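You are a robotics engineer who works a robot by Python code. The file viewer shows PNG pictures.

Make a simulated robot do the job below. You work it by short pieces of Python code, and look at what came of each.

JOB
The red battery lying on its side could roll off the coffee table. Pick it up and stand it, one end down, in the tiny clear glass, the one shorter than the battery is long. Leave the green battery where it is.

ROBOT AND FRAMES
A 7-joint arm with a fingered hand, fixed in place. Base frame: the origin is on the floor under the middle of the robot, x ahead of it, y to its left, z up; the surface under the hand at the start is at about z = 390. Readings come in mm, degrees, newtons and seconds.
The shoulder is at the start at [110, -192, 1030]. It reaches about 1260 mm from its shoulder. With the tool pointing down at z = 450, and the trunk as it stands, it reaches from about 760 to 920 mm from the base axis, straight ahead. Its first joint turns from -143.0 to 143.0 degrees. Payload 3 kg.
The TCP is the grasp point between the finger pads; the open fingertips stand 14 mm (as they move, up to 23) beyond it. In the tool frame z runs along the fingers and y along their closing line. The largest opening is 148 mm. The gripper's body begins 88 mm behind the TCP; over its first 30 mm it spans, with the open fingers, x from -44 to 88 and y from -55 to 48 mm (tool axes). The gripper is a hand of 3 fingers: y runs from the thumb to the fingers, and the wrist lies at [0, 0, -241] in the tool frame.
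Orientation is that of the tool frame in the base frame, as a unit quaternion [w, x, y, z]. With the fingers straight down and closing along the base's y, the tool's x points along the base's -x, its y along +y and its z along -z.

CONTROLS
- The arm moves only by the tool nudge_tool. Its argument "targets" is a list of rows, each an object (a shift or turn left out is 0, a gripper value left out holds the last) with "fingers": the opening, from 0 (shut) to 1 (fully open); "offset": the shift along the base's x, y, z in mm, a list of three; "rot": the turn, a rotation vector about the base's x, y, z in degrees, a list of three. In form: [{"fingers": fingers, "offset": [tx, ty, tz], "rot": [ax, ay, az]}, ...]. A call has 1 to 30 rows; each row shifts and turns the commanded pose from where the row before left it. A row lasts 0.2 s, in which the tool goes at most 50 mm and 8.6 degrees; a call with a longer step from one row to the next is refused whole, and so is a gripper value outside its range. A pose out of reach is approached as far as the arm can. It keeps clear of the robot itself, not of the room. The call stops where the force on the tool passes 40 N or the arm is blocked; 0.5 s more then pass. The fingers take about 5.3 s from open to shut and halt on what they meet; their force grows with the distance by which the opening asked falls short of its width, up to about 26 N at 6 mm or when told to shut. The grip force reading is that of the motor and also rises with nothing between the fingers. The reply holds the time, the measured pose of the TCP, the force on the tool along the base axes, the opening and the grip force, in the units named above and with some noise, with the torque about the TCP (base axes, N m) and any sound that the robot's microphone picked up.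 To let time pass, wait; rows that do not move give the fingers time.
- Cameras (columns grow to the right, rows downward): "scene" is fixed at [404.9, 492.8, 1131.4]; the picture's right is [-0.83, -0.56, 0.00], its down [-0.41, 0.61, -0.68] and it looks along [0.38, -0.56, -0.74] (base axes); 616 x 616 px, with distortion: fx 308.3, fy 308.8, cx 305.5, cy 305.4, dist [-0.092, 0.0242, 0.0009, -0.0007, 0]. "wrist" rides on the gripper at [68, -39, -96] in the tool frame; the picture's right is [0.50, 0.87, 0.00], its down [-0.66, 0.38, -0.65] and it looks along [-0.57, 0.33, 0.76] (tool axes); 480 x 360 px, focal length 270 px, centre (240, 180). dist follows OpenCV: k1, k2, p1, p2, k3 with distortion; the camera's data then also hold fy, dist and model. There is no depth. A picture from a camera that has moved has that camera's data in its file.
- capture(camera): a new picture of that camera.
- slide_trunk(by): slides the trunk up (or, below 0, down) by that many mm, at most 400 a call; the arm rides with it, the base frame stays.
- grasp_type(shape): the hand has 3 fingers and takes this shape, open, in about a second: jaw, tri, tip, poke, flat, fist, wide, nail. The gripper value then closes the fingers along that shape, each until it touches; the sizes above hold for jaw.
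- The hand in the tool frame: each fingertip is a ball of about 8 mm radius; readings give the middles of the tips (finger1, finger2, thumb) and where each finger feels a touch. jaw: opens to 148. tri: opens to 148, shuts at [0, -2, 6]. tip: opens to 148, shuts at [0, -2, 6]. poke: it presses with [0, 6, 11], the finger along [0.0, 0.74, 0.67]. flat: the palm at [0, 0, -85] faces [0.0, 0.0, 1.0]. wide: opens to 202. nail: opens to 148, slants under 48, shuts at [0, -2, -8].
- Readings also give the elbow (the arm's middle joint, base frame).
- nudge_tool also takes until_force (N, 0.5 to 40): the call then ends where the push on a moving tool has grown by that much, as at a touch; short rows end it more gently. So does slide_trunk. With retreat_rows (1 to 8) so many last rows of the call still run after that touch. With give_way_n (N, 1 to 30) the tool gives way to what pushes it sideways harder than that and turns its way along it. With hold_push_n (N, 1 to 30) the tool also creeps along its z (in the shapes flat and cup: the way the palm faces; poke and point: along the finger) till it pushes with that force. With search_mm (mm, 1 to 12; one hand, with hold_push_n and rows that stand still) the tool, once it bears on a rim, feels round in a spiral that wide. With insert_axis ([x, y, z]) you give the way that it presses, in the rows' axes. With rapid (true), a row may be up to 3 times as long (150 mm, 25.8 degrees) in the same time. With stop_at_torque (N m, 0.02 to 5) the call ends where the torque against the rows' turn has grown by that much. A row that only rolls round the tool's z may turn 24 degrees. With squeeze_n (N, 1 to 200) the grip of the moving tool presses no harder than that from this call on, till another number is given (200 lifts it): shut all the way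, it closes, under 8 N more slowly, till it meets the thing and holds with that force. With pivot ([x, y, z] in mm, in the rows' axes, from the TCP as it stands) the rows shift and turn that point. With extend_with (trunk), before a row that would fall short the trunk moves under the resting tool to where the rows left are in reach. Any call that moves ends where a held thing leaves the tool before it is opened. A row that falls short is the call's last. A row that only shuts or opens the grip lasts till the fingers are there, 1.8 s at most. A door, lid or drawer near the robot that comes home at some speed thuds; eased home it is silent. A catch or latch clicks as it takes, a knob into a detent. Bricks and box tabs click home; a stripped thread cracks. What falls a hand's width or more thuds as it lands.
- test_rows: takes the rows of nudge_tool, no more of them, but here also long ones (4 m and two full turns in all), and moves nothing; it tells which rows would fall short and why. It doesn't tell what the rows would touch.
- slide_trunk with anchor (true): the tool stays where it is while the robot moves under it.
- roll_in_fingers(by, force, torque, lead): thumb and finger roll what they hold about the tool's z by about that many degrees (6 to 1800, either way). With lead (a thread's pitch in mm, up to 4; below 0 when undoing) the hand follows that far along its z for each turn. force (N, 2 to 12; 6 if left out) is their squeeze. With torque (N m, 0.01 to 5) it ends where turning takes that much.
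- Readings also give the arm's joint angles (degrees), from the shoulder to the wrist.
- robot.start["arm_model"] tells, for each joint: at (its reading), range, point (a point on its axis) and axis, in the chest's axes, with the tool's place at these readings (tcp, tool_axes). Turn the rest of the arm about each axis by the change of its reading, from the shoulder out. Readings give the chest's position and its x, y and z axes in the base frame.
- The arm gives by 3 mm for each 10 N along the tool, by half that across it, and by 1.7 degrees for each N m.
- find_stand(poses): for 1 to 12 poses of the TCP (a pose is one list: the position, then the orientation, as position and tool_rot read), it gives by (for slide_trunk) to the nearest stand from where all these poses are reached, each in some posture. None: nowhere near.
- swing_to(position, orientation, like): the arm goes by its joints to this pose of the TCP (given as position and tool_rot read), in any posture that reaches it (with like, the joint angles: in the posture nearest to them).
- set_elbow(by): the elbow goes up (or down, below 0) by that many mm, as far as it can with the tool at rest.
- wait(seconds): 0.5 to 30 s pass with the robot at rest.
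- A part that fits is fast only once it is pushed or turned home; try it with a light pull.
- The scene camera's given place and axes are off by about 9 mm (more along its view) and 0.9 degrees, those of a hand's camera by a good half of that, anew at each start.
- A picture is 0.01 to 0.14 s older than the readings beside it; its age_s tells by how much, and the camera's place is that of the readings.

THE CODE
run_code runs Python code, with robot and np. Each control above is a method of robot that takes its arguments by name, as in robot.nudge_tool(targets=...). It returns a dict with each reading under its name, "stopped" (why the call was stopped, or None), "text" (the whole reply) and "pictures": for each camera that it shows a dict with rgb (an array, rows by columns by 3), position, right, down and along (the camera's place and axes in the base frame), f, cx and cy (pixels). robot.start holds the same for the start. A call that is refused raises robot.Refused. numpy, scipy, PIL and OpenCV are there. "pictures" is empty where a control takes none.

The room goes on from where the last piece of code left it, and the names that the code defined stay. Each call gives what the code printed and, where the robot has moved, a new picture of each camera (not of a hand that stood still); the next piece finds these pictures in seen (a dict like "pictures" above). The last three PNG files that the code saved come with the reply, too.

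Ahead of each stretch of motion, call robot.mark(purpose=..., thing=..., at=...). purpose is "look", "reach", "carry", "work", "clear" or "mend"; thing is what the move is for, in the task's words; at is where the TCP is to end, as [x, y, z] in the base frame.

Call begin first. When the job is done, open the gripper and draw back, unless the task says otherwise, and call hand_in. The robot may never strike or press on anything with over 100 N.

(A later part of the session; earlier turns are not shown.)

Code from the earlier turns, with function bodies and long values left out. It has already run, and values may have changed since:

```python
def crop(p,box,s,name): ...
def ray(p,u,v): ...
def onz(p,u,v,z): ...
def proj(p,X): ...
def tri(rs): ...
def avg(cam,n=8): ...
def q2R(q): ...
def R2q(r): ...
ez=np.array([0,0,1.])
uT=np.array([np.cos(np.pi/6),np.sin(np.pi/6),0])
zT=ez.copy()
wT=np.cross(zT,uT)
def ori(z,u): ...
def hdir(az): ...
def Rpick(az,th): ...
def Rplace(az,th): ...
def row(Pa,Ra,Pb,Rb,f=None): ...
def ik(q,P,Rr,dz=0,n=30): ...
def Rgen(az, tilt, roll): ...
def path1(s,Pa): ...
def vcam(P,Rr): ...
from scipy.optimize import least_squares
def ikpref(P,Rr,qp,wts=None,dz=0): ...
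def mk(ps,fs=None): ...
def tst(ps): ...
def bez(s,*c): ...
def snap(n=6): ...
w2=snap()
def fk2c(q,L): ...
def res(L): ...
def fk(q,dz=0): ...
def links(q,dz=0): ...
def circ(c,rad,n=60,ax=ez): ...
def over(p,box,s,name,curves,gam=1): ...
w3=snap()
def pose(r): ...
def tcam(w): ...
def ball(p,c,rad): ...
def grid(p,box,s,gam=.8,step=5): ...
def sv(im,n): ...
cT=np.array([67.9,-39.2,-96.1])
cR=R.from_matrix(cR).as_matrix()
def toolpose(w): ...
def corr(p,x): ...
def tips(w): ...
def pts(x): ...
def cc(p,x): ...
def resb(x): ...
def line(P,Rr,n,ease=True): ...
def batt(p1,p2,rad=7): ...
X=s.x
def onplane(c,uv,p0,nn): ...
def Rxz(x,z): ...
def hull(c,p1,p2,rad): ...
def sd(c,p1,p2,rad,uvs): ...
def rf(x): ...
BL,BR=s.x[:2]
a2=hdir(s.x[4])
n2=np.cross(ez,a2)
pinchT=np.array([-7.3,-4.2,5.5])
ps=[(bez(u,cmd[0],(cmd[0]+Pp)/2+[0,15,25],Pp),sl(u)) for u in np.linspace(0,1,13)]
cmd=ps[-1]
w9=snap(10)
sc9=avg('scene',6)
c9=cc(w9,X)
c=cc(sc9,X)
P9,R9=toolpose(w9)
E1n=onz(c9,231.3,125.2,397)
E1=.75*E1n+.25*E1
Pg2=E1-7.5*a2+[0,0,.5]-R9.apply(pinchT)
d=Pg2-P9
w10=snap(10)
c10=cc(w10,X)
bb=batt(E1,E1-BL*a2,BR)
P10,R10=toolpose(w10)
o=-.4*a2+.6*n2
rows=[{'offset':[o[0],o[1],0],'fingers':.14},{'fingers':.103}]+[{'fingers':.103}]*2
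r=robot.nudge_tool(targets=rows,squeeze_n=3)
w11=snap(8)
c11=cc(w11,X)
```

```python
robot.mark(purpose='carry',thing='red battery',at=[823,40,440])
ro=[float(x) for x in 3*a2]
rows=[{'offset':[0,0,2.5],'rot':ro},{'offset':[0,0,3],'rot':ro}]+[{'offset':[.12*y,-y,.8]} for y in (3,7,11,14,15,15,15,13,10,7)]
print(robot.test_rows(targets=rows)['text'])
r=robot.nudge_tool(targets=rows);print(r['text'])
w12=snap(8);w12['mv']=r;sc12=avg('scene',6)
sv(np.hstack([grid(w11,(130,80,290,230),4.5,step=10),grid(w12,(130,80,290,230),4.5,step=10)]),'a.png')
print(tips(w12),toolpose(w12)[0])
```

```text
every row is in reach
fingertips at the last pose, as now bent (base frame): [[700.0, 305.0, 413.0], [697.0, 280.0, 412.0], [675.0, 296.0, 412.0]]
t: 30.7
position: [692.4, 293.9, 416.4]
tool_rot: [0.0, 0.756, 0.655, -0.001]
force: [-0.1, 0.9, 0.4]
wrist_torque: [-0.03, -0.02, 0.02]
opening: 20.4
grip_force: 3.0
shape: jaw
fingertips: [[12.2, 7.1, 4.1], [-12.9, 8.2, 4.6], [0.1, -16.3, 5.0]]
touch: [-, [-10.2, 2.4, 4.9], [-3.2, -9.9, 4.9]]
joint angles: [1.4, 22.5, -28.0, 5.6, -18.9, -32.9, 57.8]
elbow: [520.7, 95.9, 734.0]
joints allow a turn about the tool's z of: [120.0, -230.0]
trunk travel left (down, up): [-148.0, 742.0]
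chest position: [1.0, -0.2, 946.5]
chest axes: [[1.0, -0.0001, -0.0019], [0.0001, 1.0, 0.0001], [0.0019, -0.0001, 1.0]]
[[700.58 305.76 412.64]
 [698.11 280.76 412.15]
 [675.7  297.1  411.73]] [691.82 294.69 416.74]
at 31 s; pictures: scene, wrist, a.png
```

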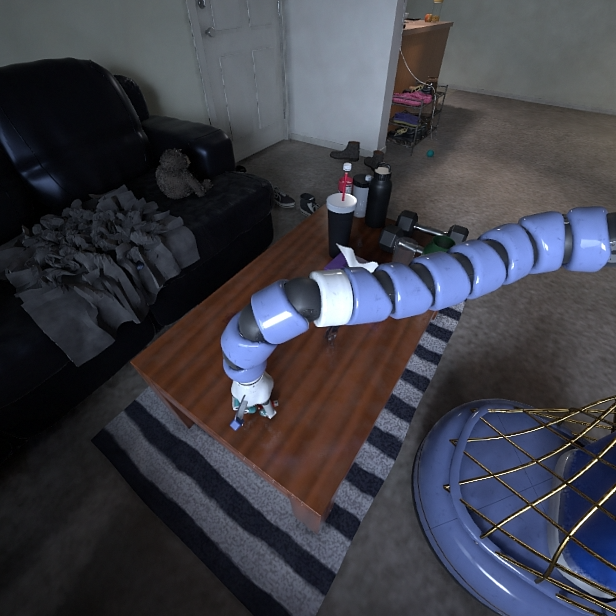

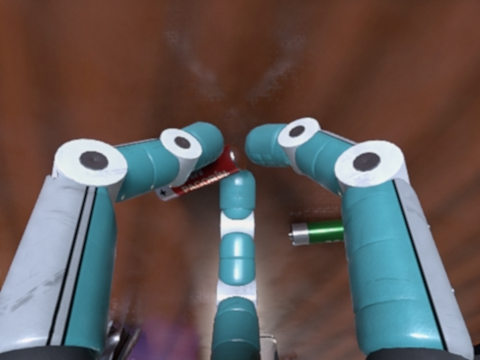

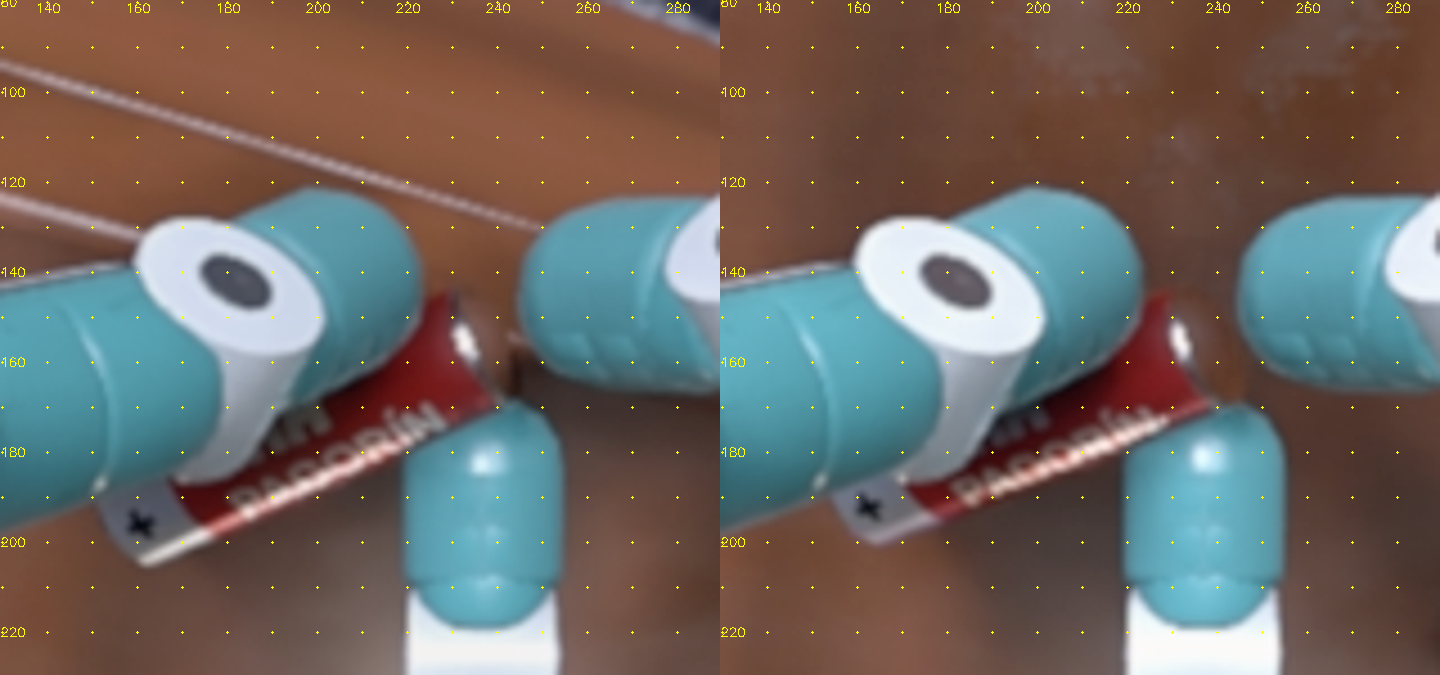

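```python
tc=corr(dict(position=cT.copy(),right=cR[:,0],down=cR[:,1],along=cR[:,2],f=270.4,cx=240,cy=180),X[:6])
def TC(w): q=dict(tc);q['rgb']=w['rgb'];return q
def bpose(dr,yw=0,s=7.,dz=0,dw=0,pc=np.array([-6.5,-3.9,4.9])):
    d=-uT*np.cos(np.radians(dr))+zT*np.sin(np.radians(dr));nn=uT*np.sin(np.radians(dr))+zT*np.cos(np.radians(dr))
    d=d*np.cos(np.radians(yw))+wT*np.sin(np.radians(yw));c=pc+dz*nn+dw*wT
    return c-s*d,c+(BL-s)*d
e11=[(230,144),(226,145.3),(242,171),(220,180),(190,192.7),(162,205),(155,197.5),(151,190),(245,163)]
e12=[(229,143.7),(225,145.3),(241,170.5),(220,178.5),(190,190.3),(164,200.5),(157.5,195.5),(153,188)]
for e in (e11,e12):
    s=least_squares(lambda x:np.r_[sd(tc,*bpose(*x),BR,e),x[1]/2,x[4]/.5,x[3]/1],[0,0,7,0,0]);print(s.x,s.fun.round(1))
over(TC(w12),(130,100,290,230),7,'a.png',[batt(*bpose(*s.x),BR)],.6)
print('tool frame dir at grip',R10.inv().apply(-a2)@np.c_[uT,wT,zT])
qn=np.array(r['joint angles']);Pn=toolpose(w12)[0];cmd=(Pn,ori(-ez,a2))
G=np.array([823.5,39.6,390.]);pcT=np.array([-6.5,-3.9,4.9])
def clr(l):
    l=np.concatenate([l,(l[1:]+l[:-1])/2]);dx=np.maximum(425-l[:,0],0);dz=np.maximum(l[:,2]-390,0);return (np.hypot(dx,dz)-52).min()
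def carry(azp,dr,zp,n=16):
    Re=Rgen(azp,90-dr,0);Pe=G+[0,0,zp]-Re.apply(pcT);out=[]
    for u in np.linspace(0,1,n+1):
        u=.4*u+.6*(3*u*u-2*u**3)
        out.append((bez(u,cmd[0],cmd[0]+[15,-110,70],Pe+[-40,70,10],Pe),Rgen(51.7+(azp-51.7)*u,(90-dr)*u,0)))
    return out
for azp in (-35,-20,-5):
  for dr in (5,10):
    ps=carry(azp,dr,95);ps2=ps+[(ps[-1][0]-[0,0,z],ps[-1][1]) for z in (15,30,47)]
    q=qn.copy()
    for P,Rr in ps2: q,e=ikpref(P,Rr,q,wts=np.ones(7))
    l=links(q);print(azp,dr,q.round(),round(e),'clear',clr(l[:-1]).round(),l[7:].round().tolist(),tst(ps2),max(np.linalg.norm(x['rot']) for x in mk(ps)))
```

```text
[ 1.28 -0.23  9.18 -0.02  0.13] [-0.7 -0.2 -0.1 -0.5 -0.7  1.  -0.7  0.  -0.  -0.1  0.3 -0. ]
[ 4.38 -0.43  9.74  0.52 -0.08] [-0.5 -0.4 -0.5 -0.6 -0.5  0.5 -0.3  0.1 -0.2 -0.2  0.5]
tool frame dir at grip [-1. -0.  0.]
-35 5 [-35.  10.  -7.  15. -96. -25. 148.] 0 clear 25.0 [[253.0, -34.0, 531.0], [300.0, 19.0, 492.0], [356.0, 73.0, 472.0], [416.0, 126.0, 473.0], [468.0, 172.0, 474.0], [544.0, 194.0, 472.0], [622.0, 181.0, 467.0], [671.0, 146.0, 462.0]] every row is in reach 9.826479591494428
-35 10 [-32.  10.  -9.  16. -94. -25. 142.] 0 clear 46.0 [[251.0, -31.0, 534.0], [299.0, 23.0, 498.0], [356.0, 78.0, 483.0], [418.0, 128.0, 490.0], [471.0, 172.0, 497.0], [547.0, 192.0, 496.0], [625.0, 179.0, 488.0], [673.0, 145.0, 478.0]] every row is in reach 9.547742366951919
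-20 5 [-30.   6.  -9.  20. -95. -18. 138.] 0 clear 20.0 [[202.0, -72.0, 504.0], [251.0, -23.0, 463.0], [313.0, 26.0, 446.0], [379.0, 69.0, 456.0], [437.0, 106.0, 464.0], [513.0, 127.0, 468.0], [592.0, 124.0, 467.0], [649.0, 103.0, 462.0]] every row is in reach 9.000335052836583
-20 10 [-26.   6. -12.  21. -92. -18. 129.] 0 clear 41.0 [[198.0, -61.0, 511.0], [248.0, -9.0, 474.0], [312.0, 39.0, 461.0], [380.0, 77.0, 476.0], [440.0, 110.0, 488.0], [517.0, 127.0, 493.0], [596.0, 122.0, 488.0], [651.0, 102.0, 478.0]] every row is in reach 8.695031621945166
-5 5 [-13.   2. -17.  22. -95.  -7. 121.] 0 clear 24.0 [[154.0, -69.0, 509.0], [207.0, -23.0, 468.0], [277.0, 12.0, 451.0], [354.0, 31.0, 459.0], [421.0, 48.0, 466.0], [499.0, 59.0, 469.0], [579.0, 61.0, 467.0], [638.0, 56.0, 462.0]] every row is in reach 8.270316175602122
-5 10 [ -6.   2. -24.  22. -88.  -6. 101.] 0 clear 46.0 [[149.0, -40.0, 535.0], [204.0, 9.0, 502.0], [277.0, 41.0, 487.0], [356.0, 50.0, 492.0], [424.0, 58.0, 497.0], [503.0, 62.0, 496.0], [582.0, 61.0, 488.0], [641.0, 55.0, 478.0]] every row is in reach 7.936872155062646
at 31 s; pictures: scene, wrist, a.png
```

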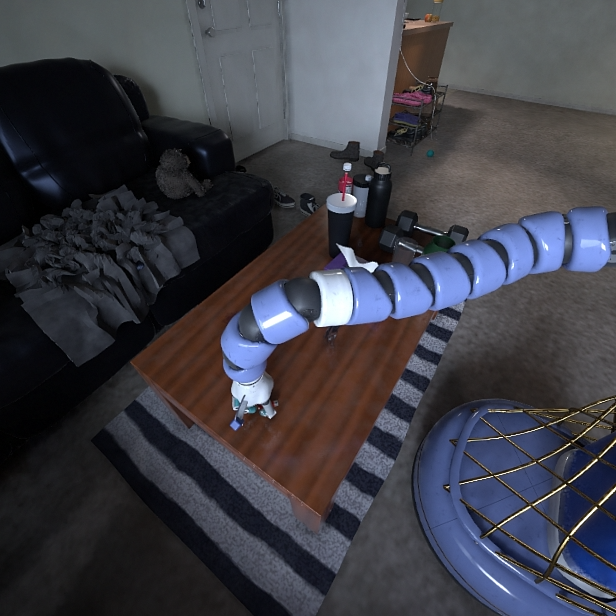

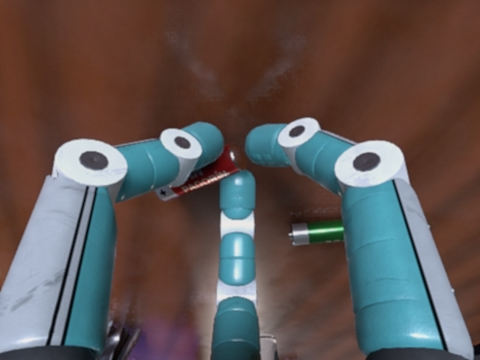

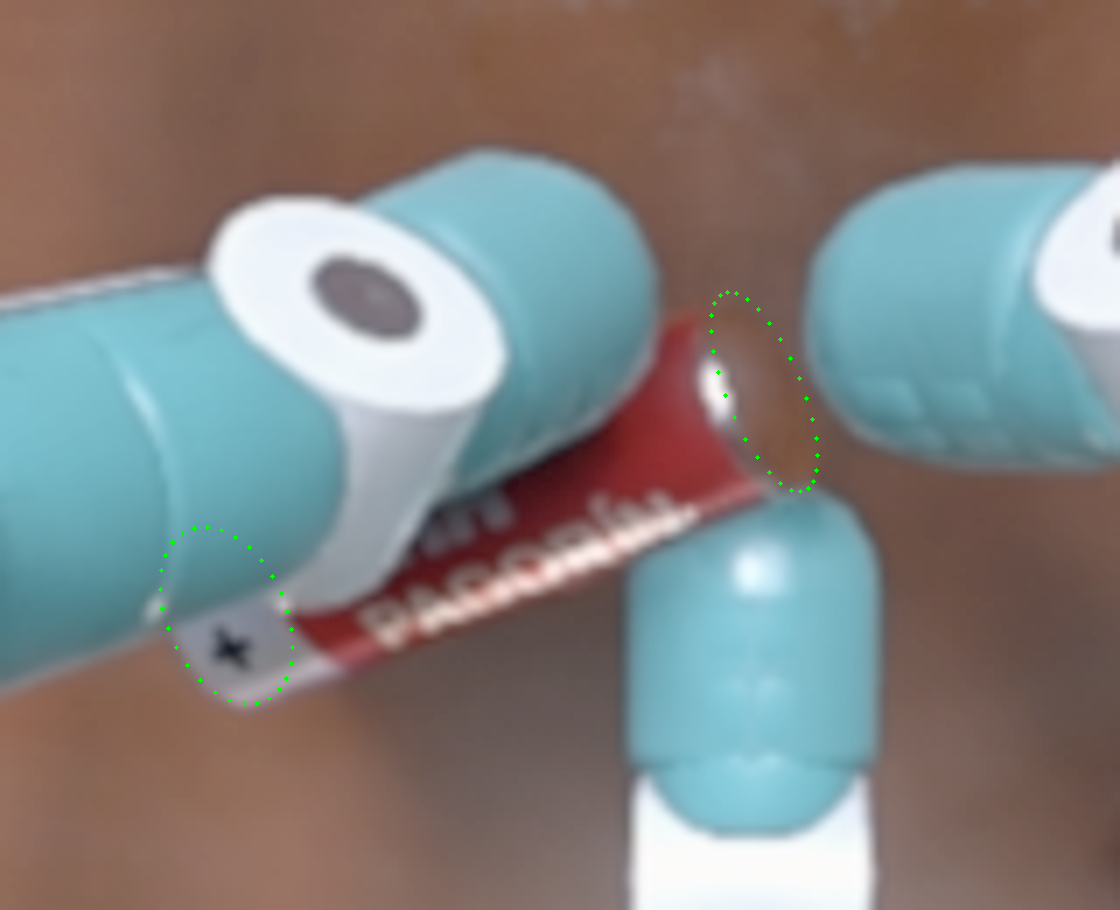

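```python
BL=48.5
AZP=-14;DR=7
ps=carry(AZP,DR,93,n=20)
q=qn.copy();cl=[]
for P,Rr in ps:
    q,e=ikpref(P,Rr,q,wts=np.ones(7));cl.append(clr(links(q)[:-1]).round())
print(cl,q.round());t=tst(ps);print(t)
if 'every row' in t and min(cl)>40:
    r=robot.nudge_tool(targets=mk(ps));print(r['text']);cmd=ps[-1]
    w13=snap(8);w13['mv']=r;sc13=avg('scene',6)
    c13=cc(w13,X);P13,R13=toolpose(w13)
    bt=bpose(5,0,8.5,.5,0);bw=[P13+R13.apply(x) for x in bt]
    gl=circ(G+[0,0,35],20.5)+circ(G,17.5)
    over(c13,(40,70,300,300),4.5,'a.png',[batt(*bw,BR),gl],.7)
    c=cc(sc13,X);over(c,(250,275,320,345),14,'b.png',[batt(*bw,BR),gl],.7)
    print(bw,P13,cmd[0],clr(links(np.array(r['joint angles']))[:-1]))
```

```text
[np.float64(217.0), np.float64(222.0), np.float64(228.0), np.float64(234.0), np.float64(229.0), np.float64(228.0), np.float64(230.0), np.float64(232.0), np.float64(232.0), np.float64(230.0), np.float64(224.0), np.float64(212.0), np.float64(197.0), np.float64(181.0), np.float64(164.0), np.float64(147.0), np.float64(130.0), np.float64(113.0), np.float64(91.0), np.float64(74.0), np.float64(62.0)] [-22.   4. -15.  23. -92. -14. 118.]
every row is in reach
t: 35.5
position: [819.1, 38.3, 490.7]
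tool_rot: [0.249, 0.743, 0.104, 0.613]
force: [-0.1, -0.1, 0.4]
wrist_torque: [0.01, -0.02, -0.04]
opening: 18.1
grip_force: 3.2
shape: jaw
fingertips: [[10.7, 6.3, 4.4], [-13.6, 6.8, 4.2], [-0.3, -16.1, 6.1]]
touch: [-, [-10.3, 2.3, 5.6], [-3.4, -10.6, 5.7]]
joint angles: [-22.8, 4.5, -14.5, 22.9, -90.1, -14.0, 118.2]
elbow: [296.8, 36.1, 473.0]
joints allow a turn about the tool's z of: [50.0, -320.0]
trunk travel left (down, up): [-148.0, 742.0]
chest position: [1.1, -0.4, 946.3]
chest axes: [[1.0, -0.0001, -0.0011], [0.0001, 1.0, 0.0005], [0.0011, -0.0005, 1.0]]
[array([823.05,  37.19, 491.07]), array([821.22,  37.59, 442.61])] [818.42  38.22 490.73] [819.65  40.43 491.12] 60.39912511059843
at 36 s; pictures: scene, wrist, a.png, b.png
```

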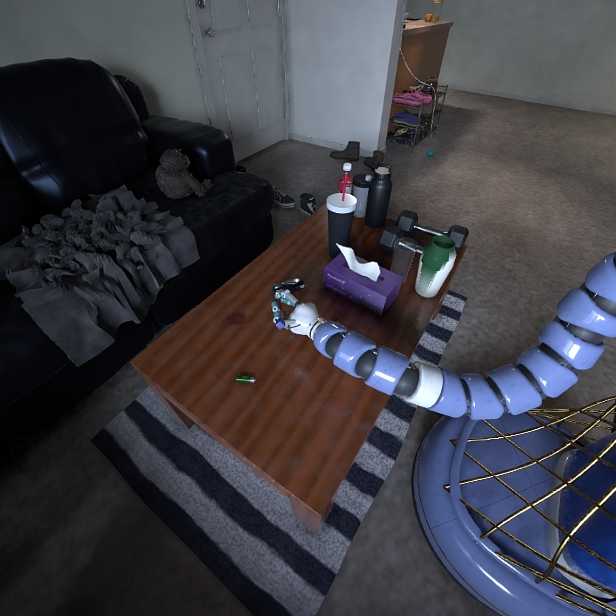

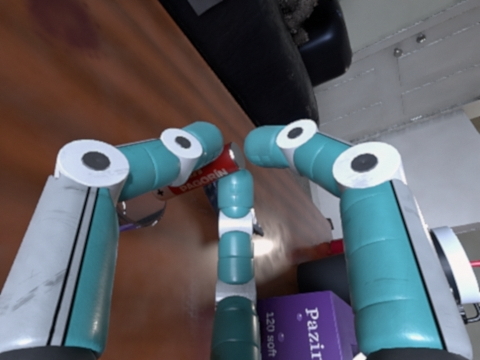

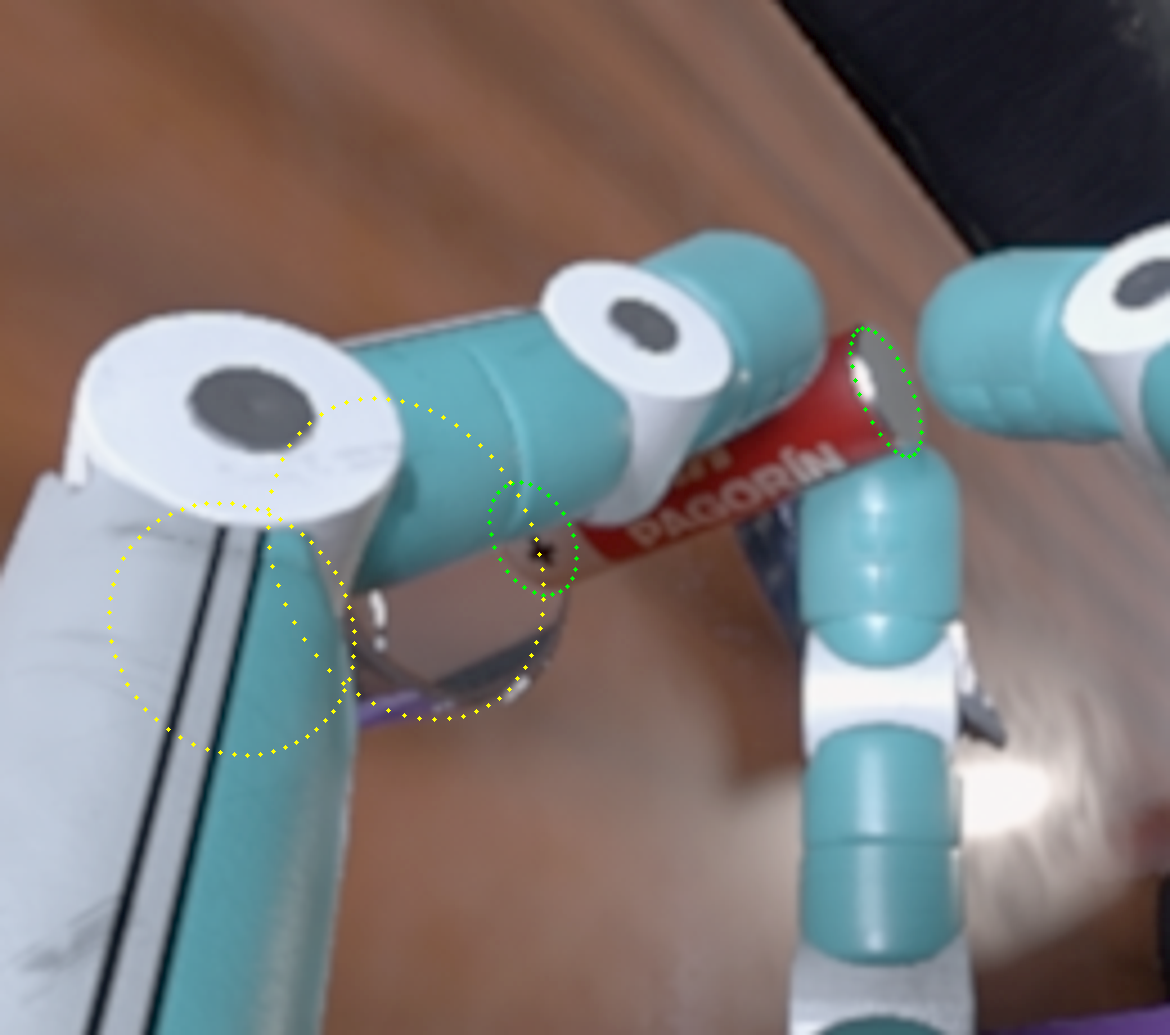

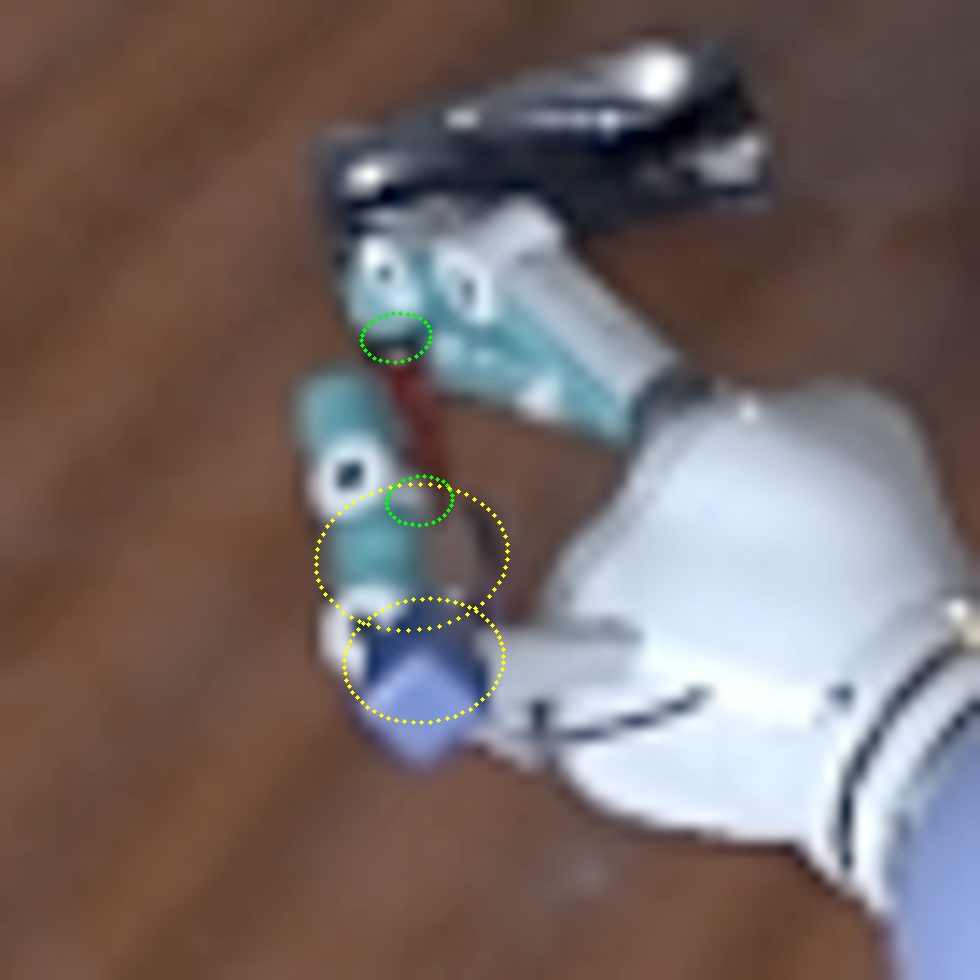

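```python
sv(grid(w13,(105,165,185,235),12,gam=.6),'c.png')
ap=hdir(AZP);npl=np.cross(ez,ap)
ro=[float(x) for x in -.5*npl]
rows=[{'offset':[1,.3,-4],'rot':ro},{'offset':[1,.3,-8],'rot':ro},{'offset':[.5,.2,-8],'rot':ro},{'offset':[0,0,-5]}]
r=robot.nudge_tool(targets=rows);print(r['text'])
w14=snap(8);w14['mv']=r;sc14=avg('scene',6)
c14=cc(w14,X);P14,R14=toolpose(w14);bw=[P14+R14.apply(x) for x in bt]
over(c14,(90,110,270,250),6.5,'a.png',[batt(*bw,BR),gl],.7)
sv(grid(w14,(110,155,230,235),10,gam=.6),'b.png')
print(bw,P14,tips(w14),clr(links(np.array(r['joint angles']))[:-1]))
```

```text
t: 37.6
position: [821.6, 40.9, 467.1]
tool_rot: [0.253, 0.733, 0.103, 0.623]
force: [0.4, 0.1, -0.7]
wrist_torque: [0.05, 0.0, 0.02]
opening: 18.2
grip_force: 3.4
shape: jaw
fingertips: [[10.7, 6.3, 4.4], [-12.7, 8.1, 5.2], [-0.3, -16.1, 6.1]]
touch: [-, [-9.9, 2.3, 4.4], [-2.9, -10.1, 5.6]]
joint angles: [-25.1, 4.6, -11.2, 21.8, -91.8, -14.5, 127.5]
elbow: [303.3, 18.6, 452.1]
joints allow a turn about the tool's z of: [40.0, -330.0]
trunk travel left (down, up): [-148.0, 742.0]
chest position: [1.1, -0.4, 946.3]
chest axes: [[1.0, 0.0, -0.0011], [0.0, 1.0, 0.0005], [0.0011, -0.0005, 1.0]]
[array([824.19,  38.59, 466.14]), array([823.71,  38.69, 417.65])] [819.58  39.62 465.67] [[824.97  38.16 477.6 ]
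 [820.68  25.56 458.25]
 [828.05  51.71 456.8 ]] 35.00106655128988
at 38 s; pictures: scene, wrist, c.png, a.png, b.png
```

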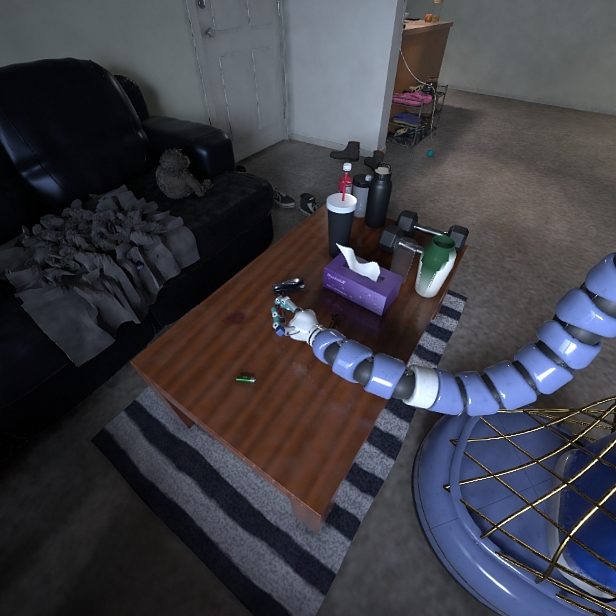

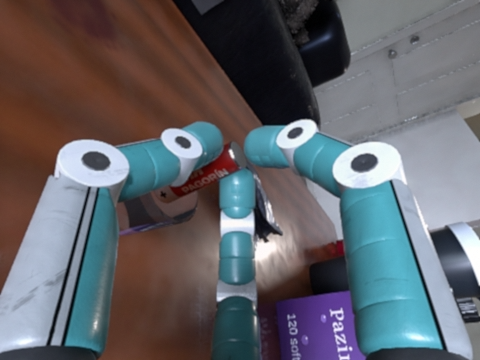

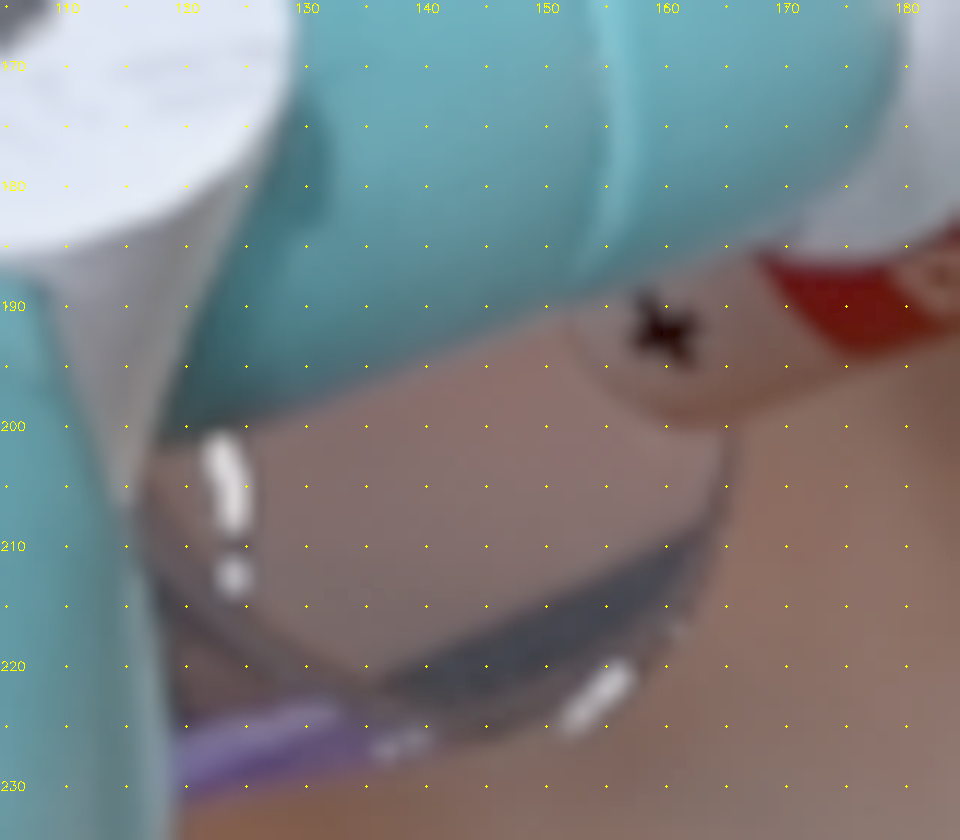

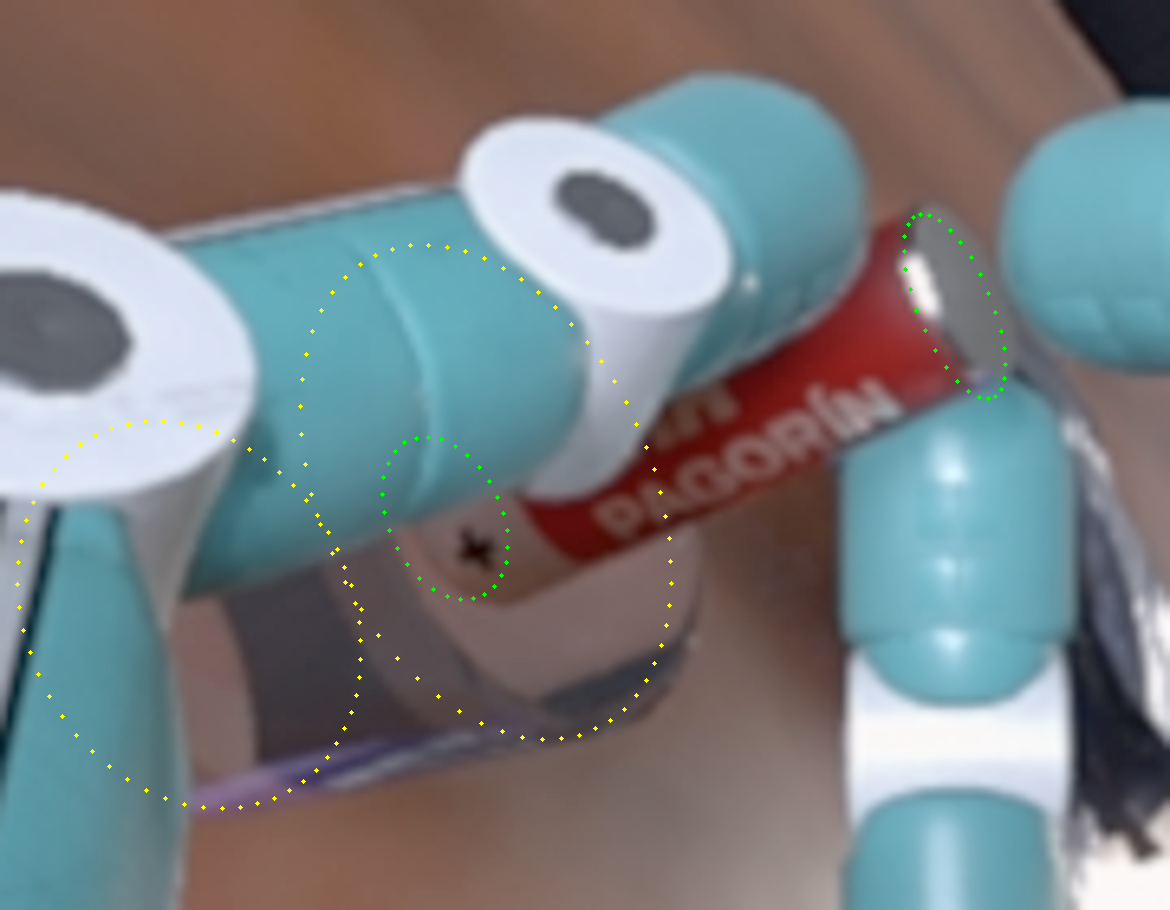

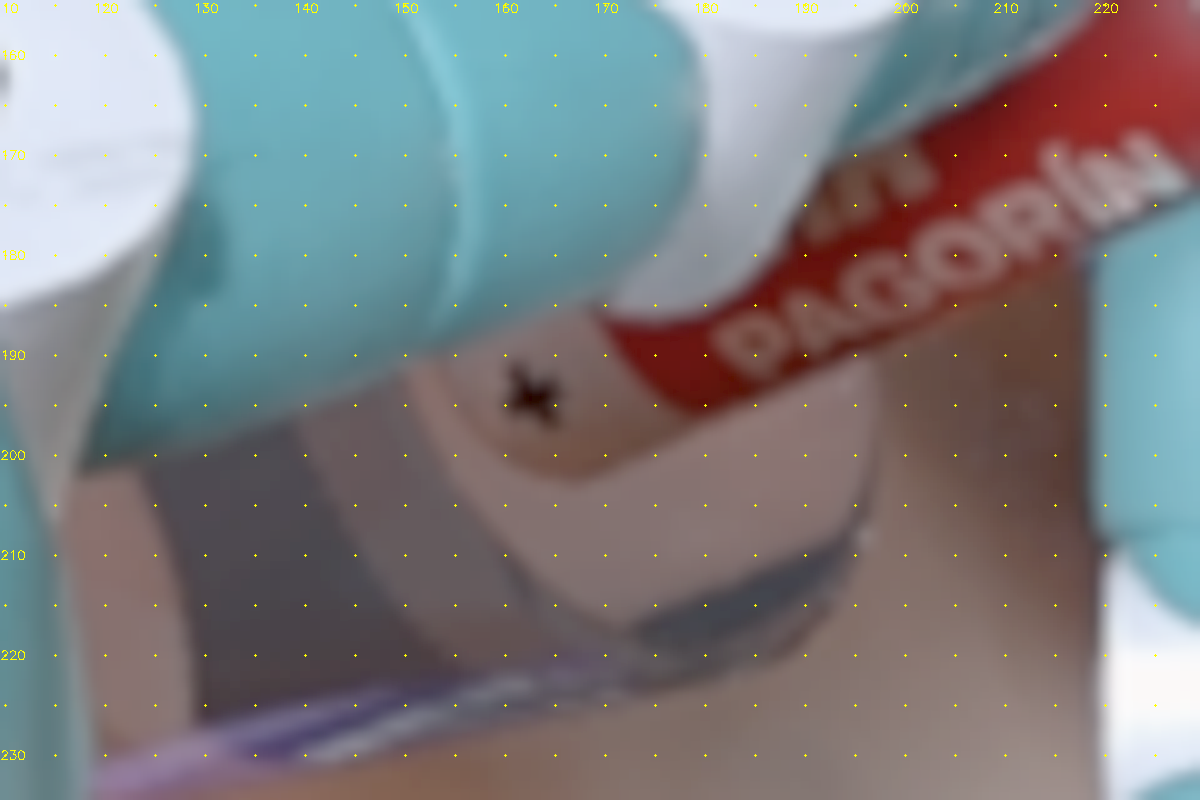

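```python
def sdc(c,ctr,rad,uvs):
    from scipy.spatial import ConvexHull
    E=ConvexHull(np.array([proj(c,x) for x in circ(ctr,rad,90)])).equations
    return (np.array(uvs,float)@E[:,:2].T+E[:,2]).max(1)
r13=[(166,201),(164.5,211),(161.5,218),(156,223),(150,226),(143,226.7),(130,221.5),(122,215.5),(116.5,209)]
r14=[(197,193),(197.6,202),(196,210),(191,218),(184,222),(177,222.3),(166,218),(158,209),(153,200),(149.5,192)]
r2=[(226.6,157.5),(222,171.5),(205,177.7),(189,167),(186.3,157),(193,145.3),(208,138.5),(223,147)]
c2=cc(w2,X)
s=least_squares(lambda x:np.r_[sdc(c13,x[:3],x[3],r13),sdc(c14,x[:3],x[3],r14),.7*sdc(c2,x[:3],x[3],r2)],[824,40,426,20]);print(s.x,s.fun.round(1))
s2=least_squares(lambda x:np.r_[sdc(c13,x[:3],x[3],r13),sdc(c14,x[:3],x[3],r14)],[824,40,426,20]);print(s2.x,s2.fun.round(1))
e14=[(230,141.5),(226,143.8),(243,170),(219,179),(190,191.3),(170,201.7),(163,201.5),(157,196),(153.5,190),(245.3,163),(240,149)]
s3=least_squares(lambda x:np.r_[sd(tc,*bpose(*x),BR,e14),x[1]/2,x[4]/.5,x[3]/1],[4,0,8,0,0]);print(s3.x,s3.fun.round(1))
bt=bpose(*s3.x);bw=[P14+R14.apply(x) for x in bt];print(bw)
RIM=s.x[:3];gl=circ(RIM,s.x[3])+circ([RIM[0],RIM[1],390],17.5)
c=cc(sc14,X);over(c,(255,285,315,345),16,'b.png',[batt(*bw,BR),gl],.6)
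over(c14,(90,110,270,250),6.5,'a.png',[batt(*bw,BR),gl],.7)
over(cc(w3,X),(315,255,375,315),15,'c.png',[gl],.6)
```

```text
[824.04  37.83 427.98  20.02] [ 0.5  0.5  0.7 -0.1 -0.3 -0.8 -2.2 -1.9 -1.7 -1.1 -0.5 -0.   0.5  1.2
  1.6  2.1  0.9 -0.2 -0.7 -0.9 -0.7 -1.7 -0.5  1.8  2.3  2.5 -0.1]
[827.27  32.65 422.85  20.16] [-0.1 -0.4 -0.3 -0.9 -0.9 -0.8 -1.1 -0.2  0.5  0.1  0.5  0.6  0.5  0.6
  0.8  1.4  0.5 -0.3 -0.4]
[ 7.12  3.45  9.07  0.64 -0.05] [ 0.3  0.1  0.4 -0.7 -0.7  1.1  0.2 -0.6 -0.2 -0.1 -0.5  1.7 -0.1  0.6]
[array([824.16,  39.21, 466.71]), array([824.7 ,  36.05, 418.32])]
at 38 s; pictures: b.png, a.png, c.png
```

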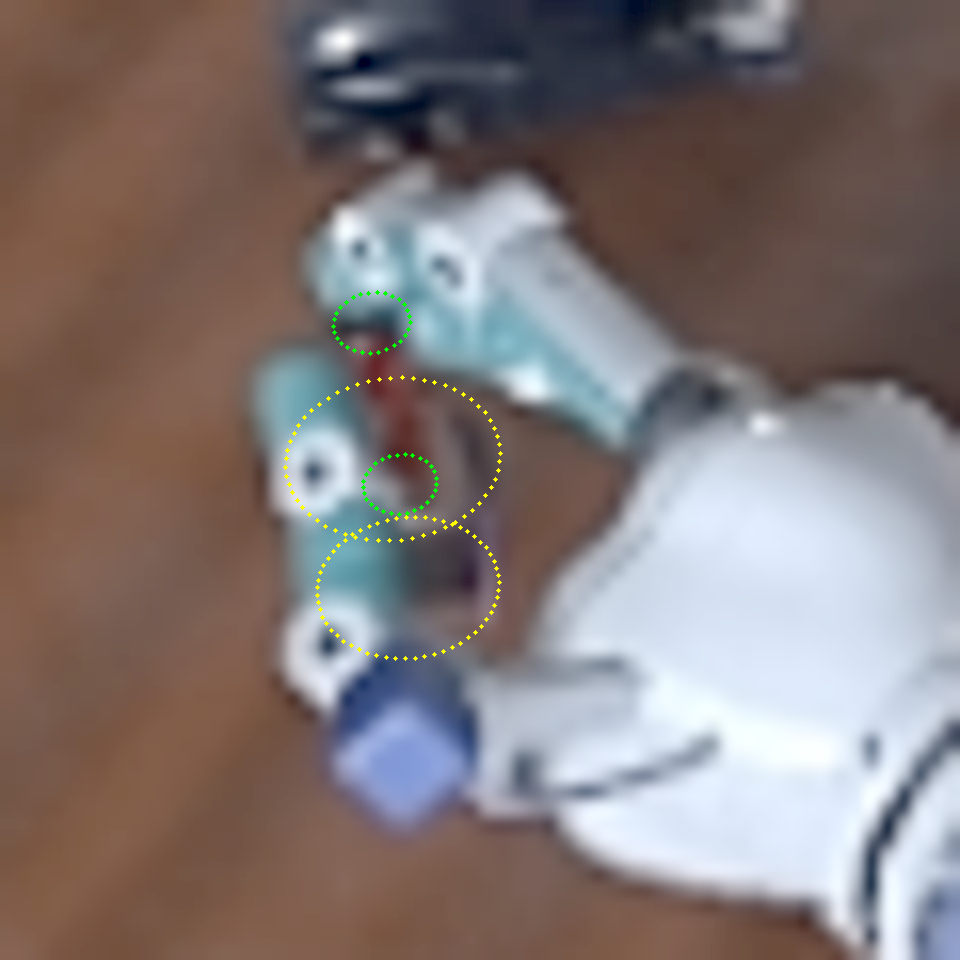

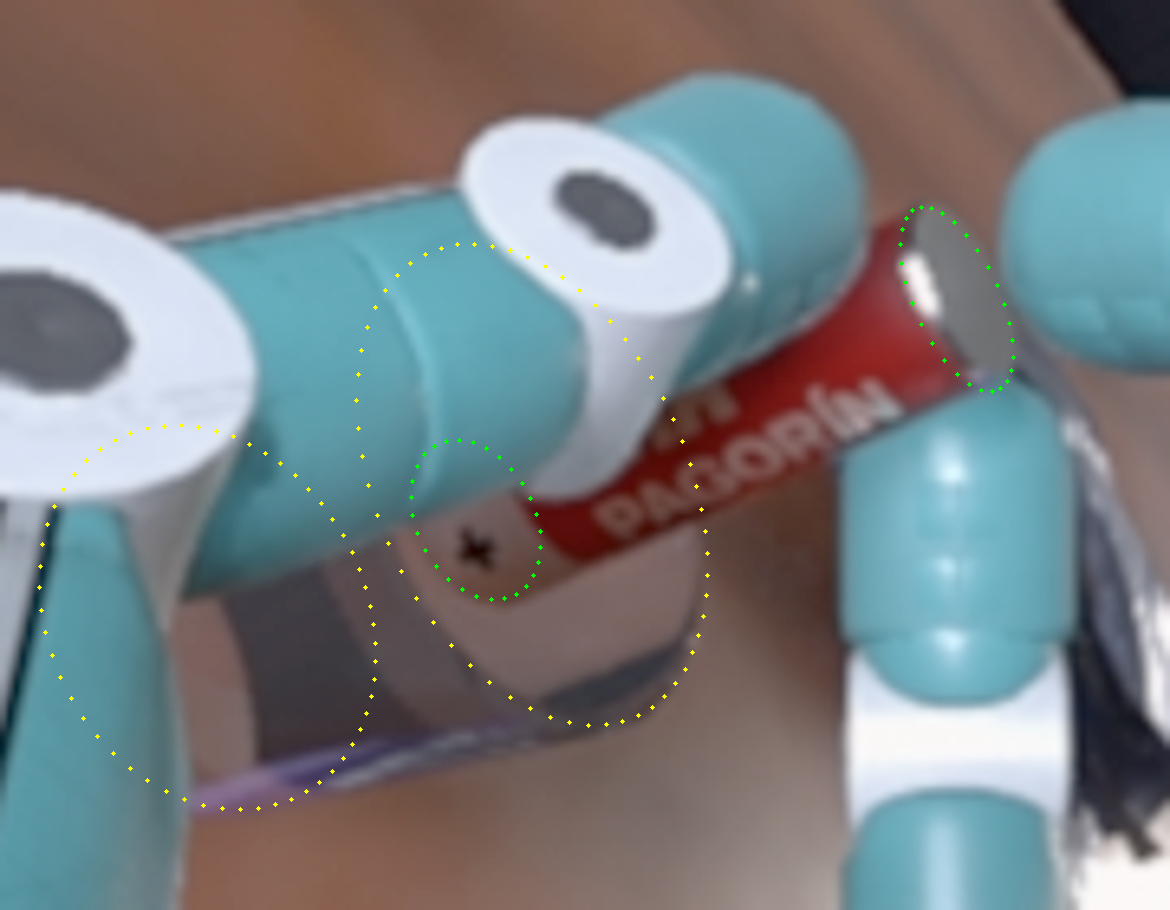

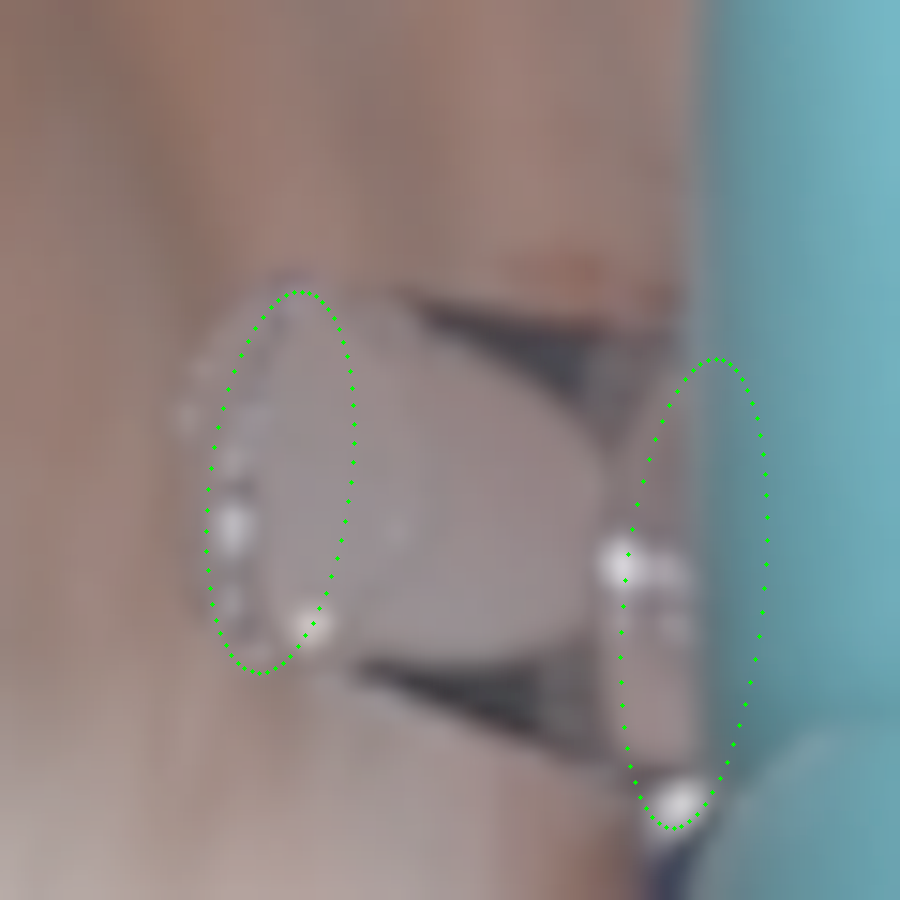

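```python
ro=[float(x) for x in 1.0*ap]
rows=[{'offset':[0,-.7,-4],'rot':ro},{'offset':[0,-.7,-4.5],'rot':ro},{'offset':[0,-.6,-4],'rot':ro},{'offset':[0,0,-2.5]},{'offset':[0,0,-1.3]}]+[{'offset':[0,0,-.8]}]*4
r=robot.nudge_tool(targets=rows,until_force=1.5);print(r['text'])
w15=snap(8);w15['mv']=r;sc15=avg('scene',6)
c15=cc(w15,X);P15,R15=toolpose(w15);bw=[P15+R15.apply(x) for x in bt]
over(c15,(100,110,280,250),6.5,'a.png',[batt(*bw,BR),gl],.7)
sv(grid(w15,(120,135,260,235),9,gam=.6),'b.png')
print(bw,P15,tips(w15),clr(links(np.array(r['joint angles']))[:-1]))
```

```text
t: 40.3
position: [820.8, 38.5, 447.3]
tool_rot: [0.236, 0.736, 0.084, 0.628]
force: [0.6, 0.2, 0.9]
wrist_torque: [-0.01, -0.02, 0.0]
opening: 18.1
grip_force: 3.1
shape: jaw
fingertips: [[10.7, 6.3, 4.4], [-11.5, 7.4, 4.9], [-0.3, -16.1, 6.1]]
touch: [-, [-13.5, 3.8, 4.2], [-3.6, -11.6, 5.1]]
joint angles: [-25.8, 4.6, -9.9, 21.2, -91.6, -14.6, 133.9]
elbow: [301.4, 8.8, 445.8]
joints allow a turn about the tool's z of: [30.0, -330.0]
trunk travel left (down, up): [-149.0, 741.0]
chest position: [1.0, -0.4, 946.3]
chest axes: [[1.0, 0.0, -0.001], [0.0, 1.0, 0.0005], [0.001, -0.0005, 1.0]]
stopped in row 9: the force on the tool changed by as much as was asked; the commanded pose now lies on the row's line, as far along as the tool got
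[array([825.08,  37.79, 448.35]), array([826.12,  37.04, 399.87])] [820.51  38.26 447.28] [[825.78  36.19 459.18]
 [821.73  25.77 439.96]
 [829.1   50.76 439.12]] 22.526999288045076
at 40 s; pictures: scene, wrist, a.png, b.png
```

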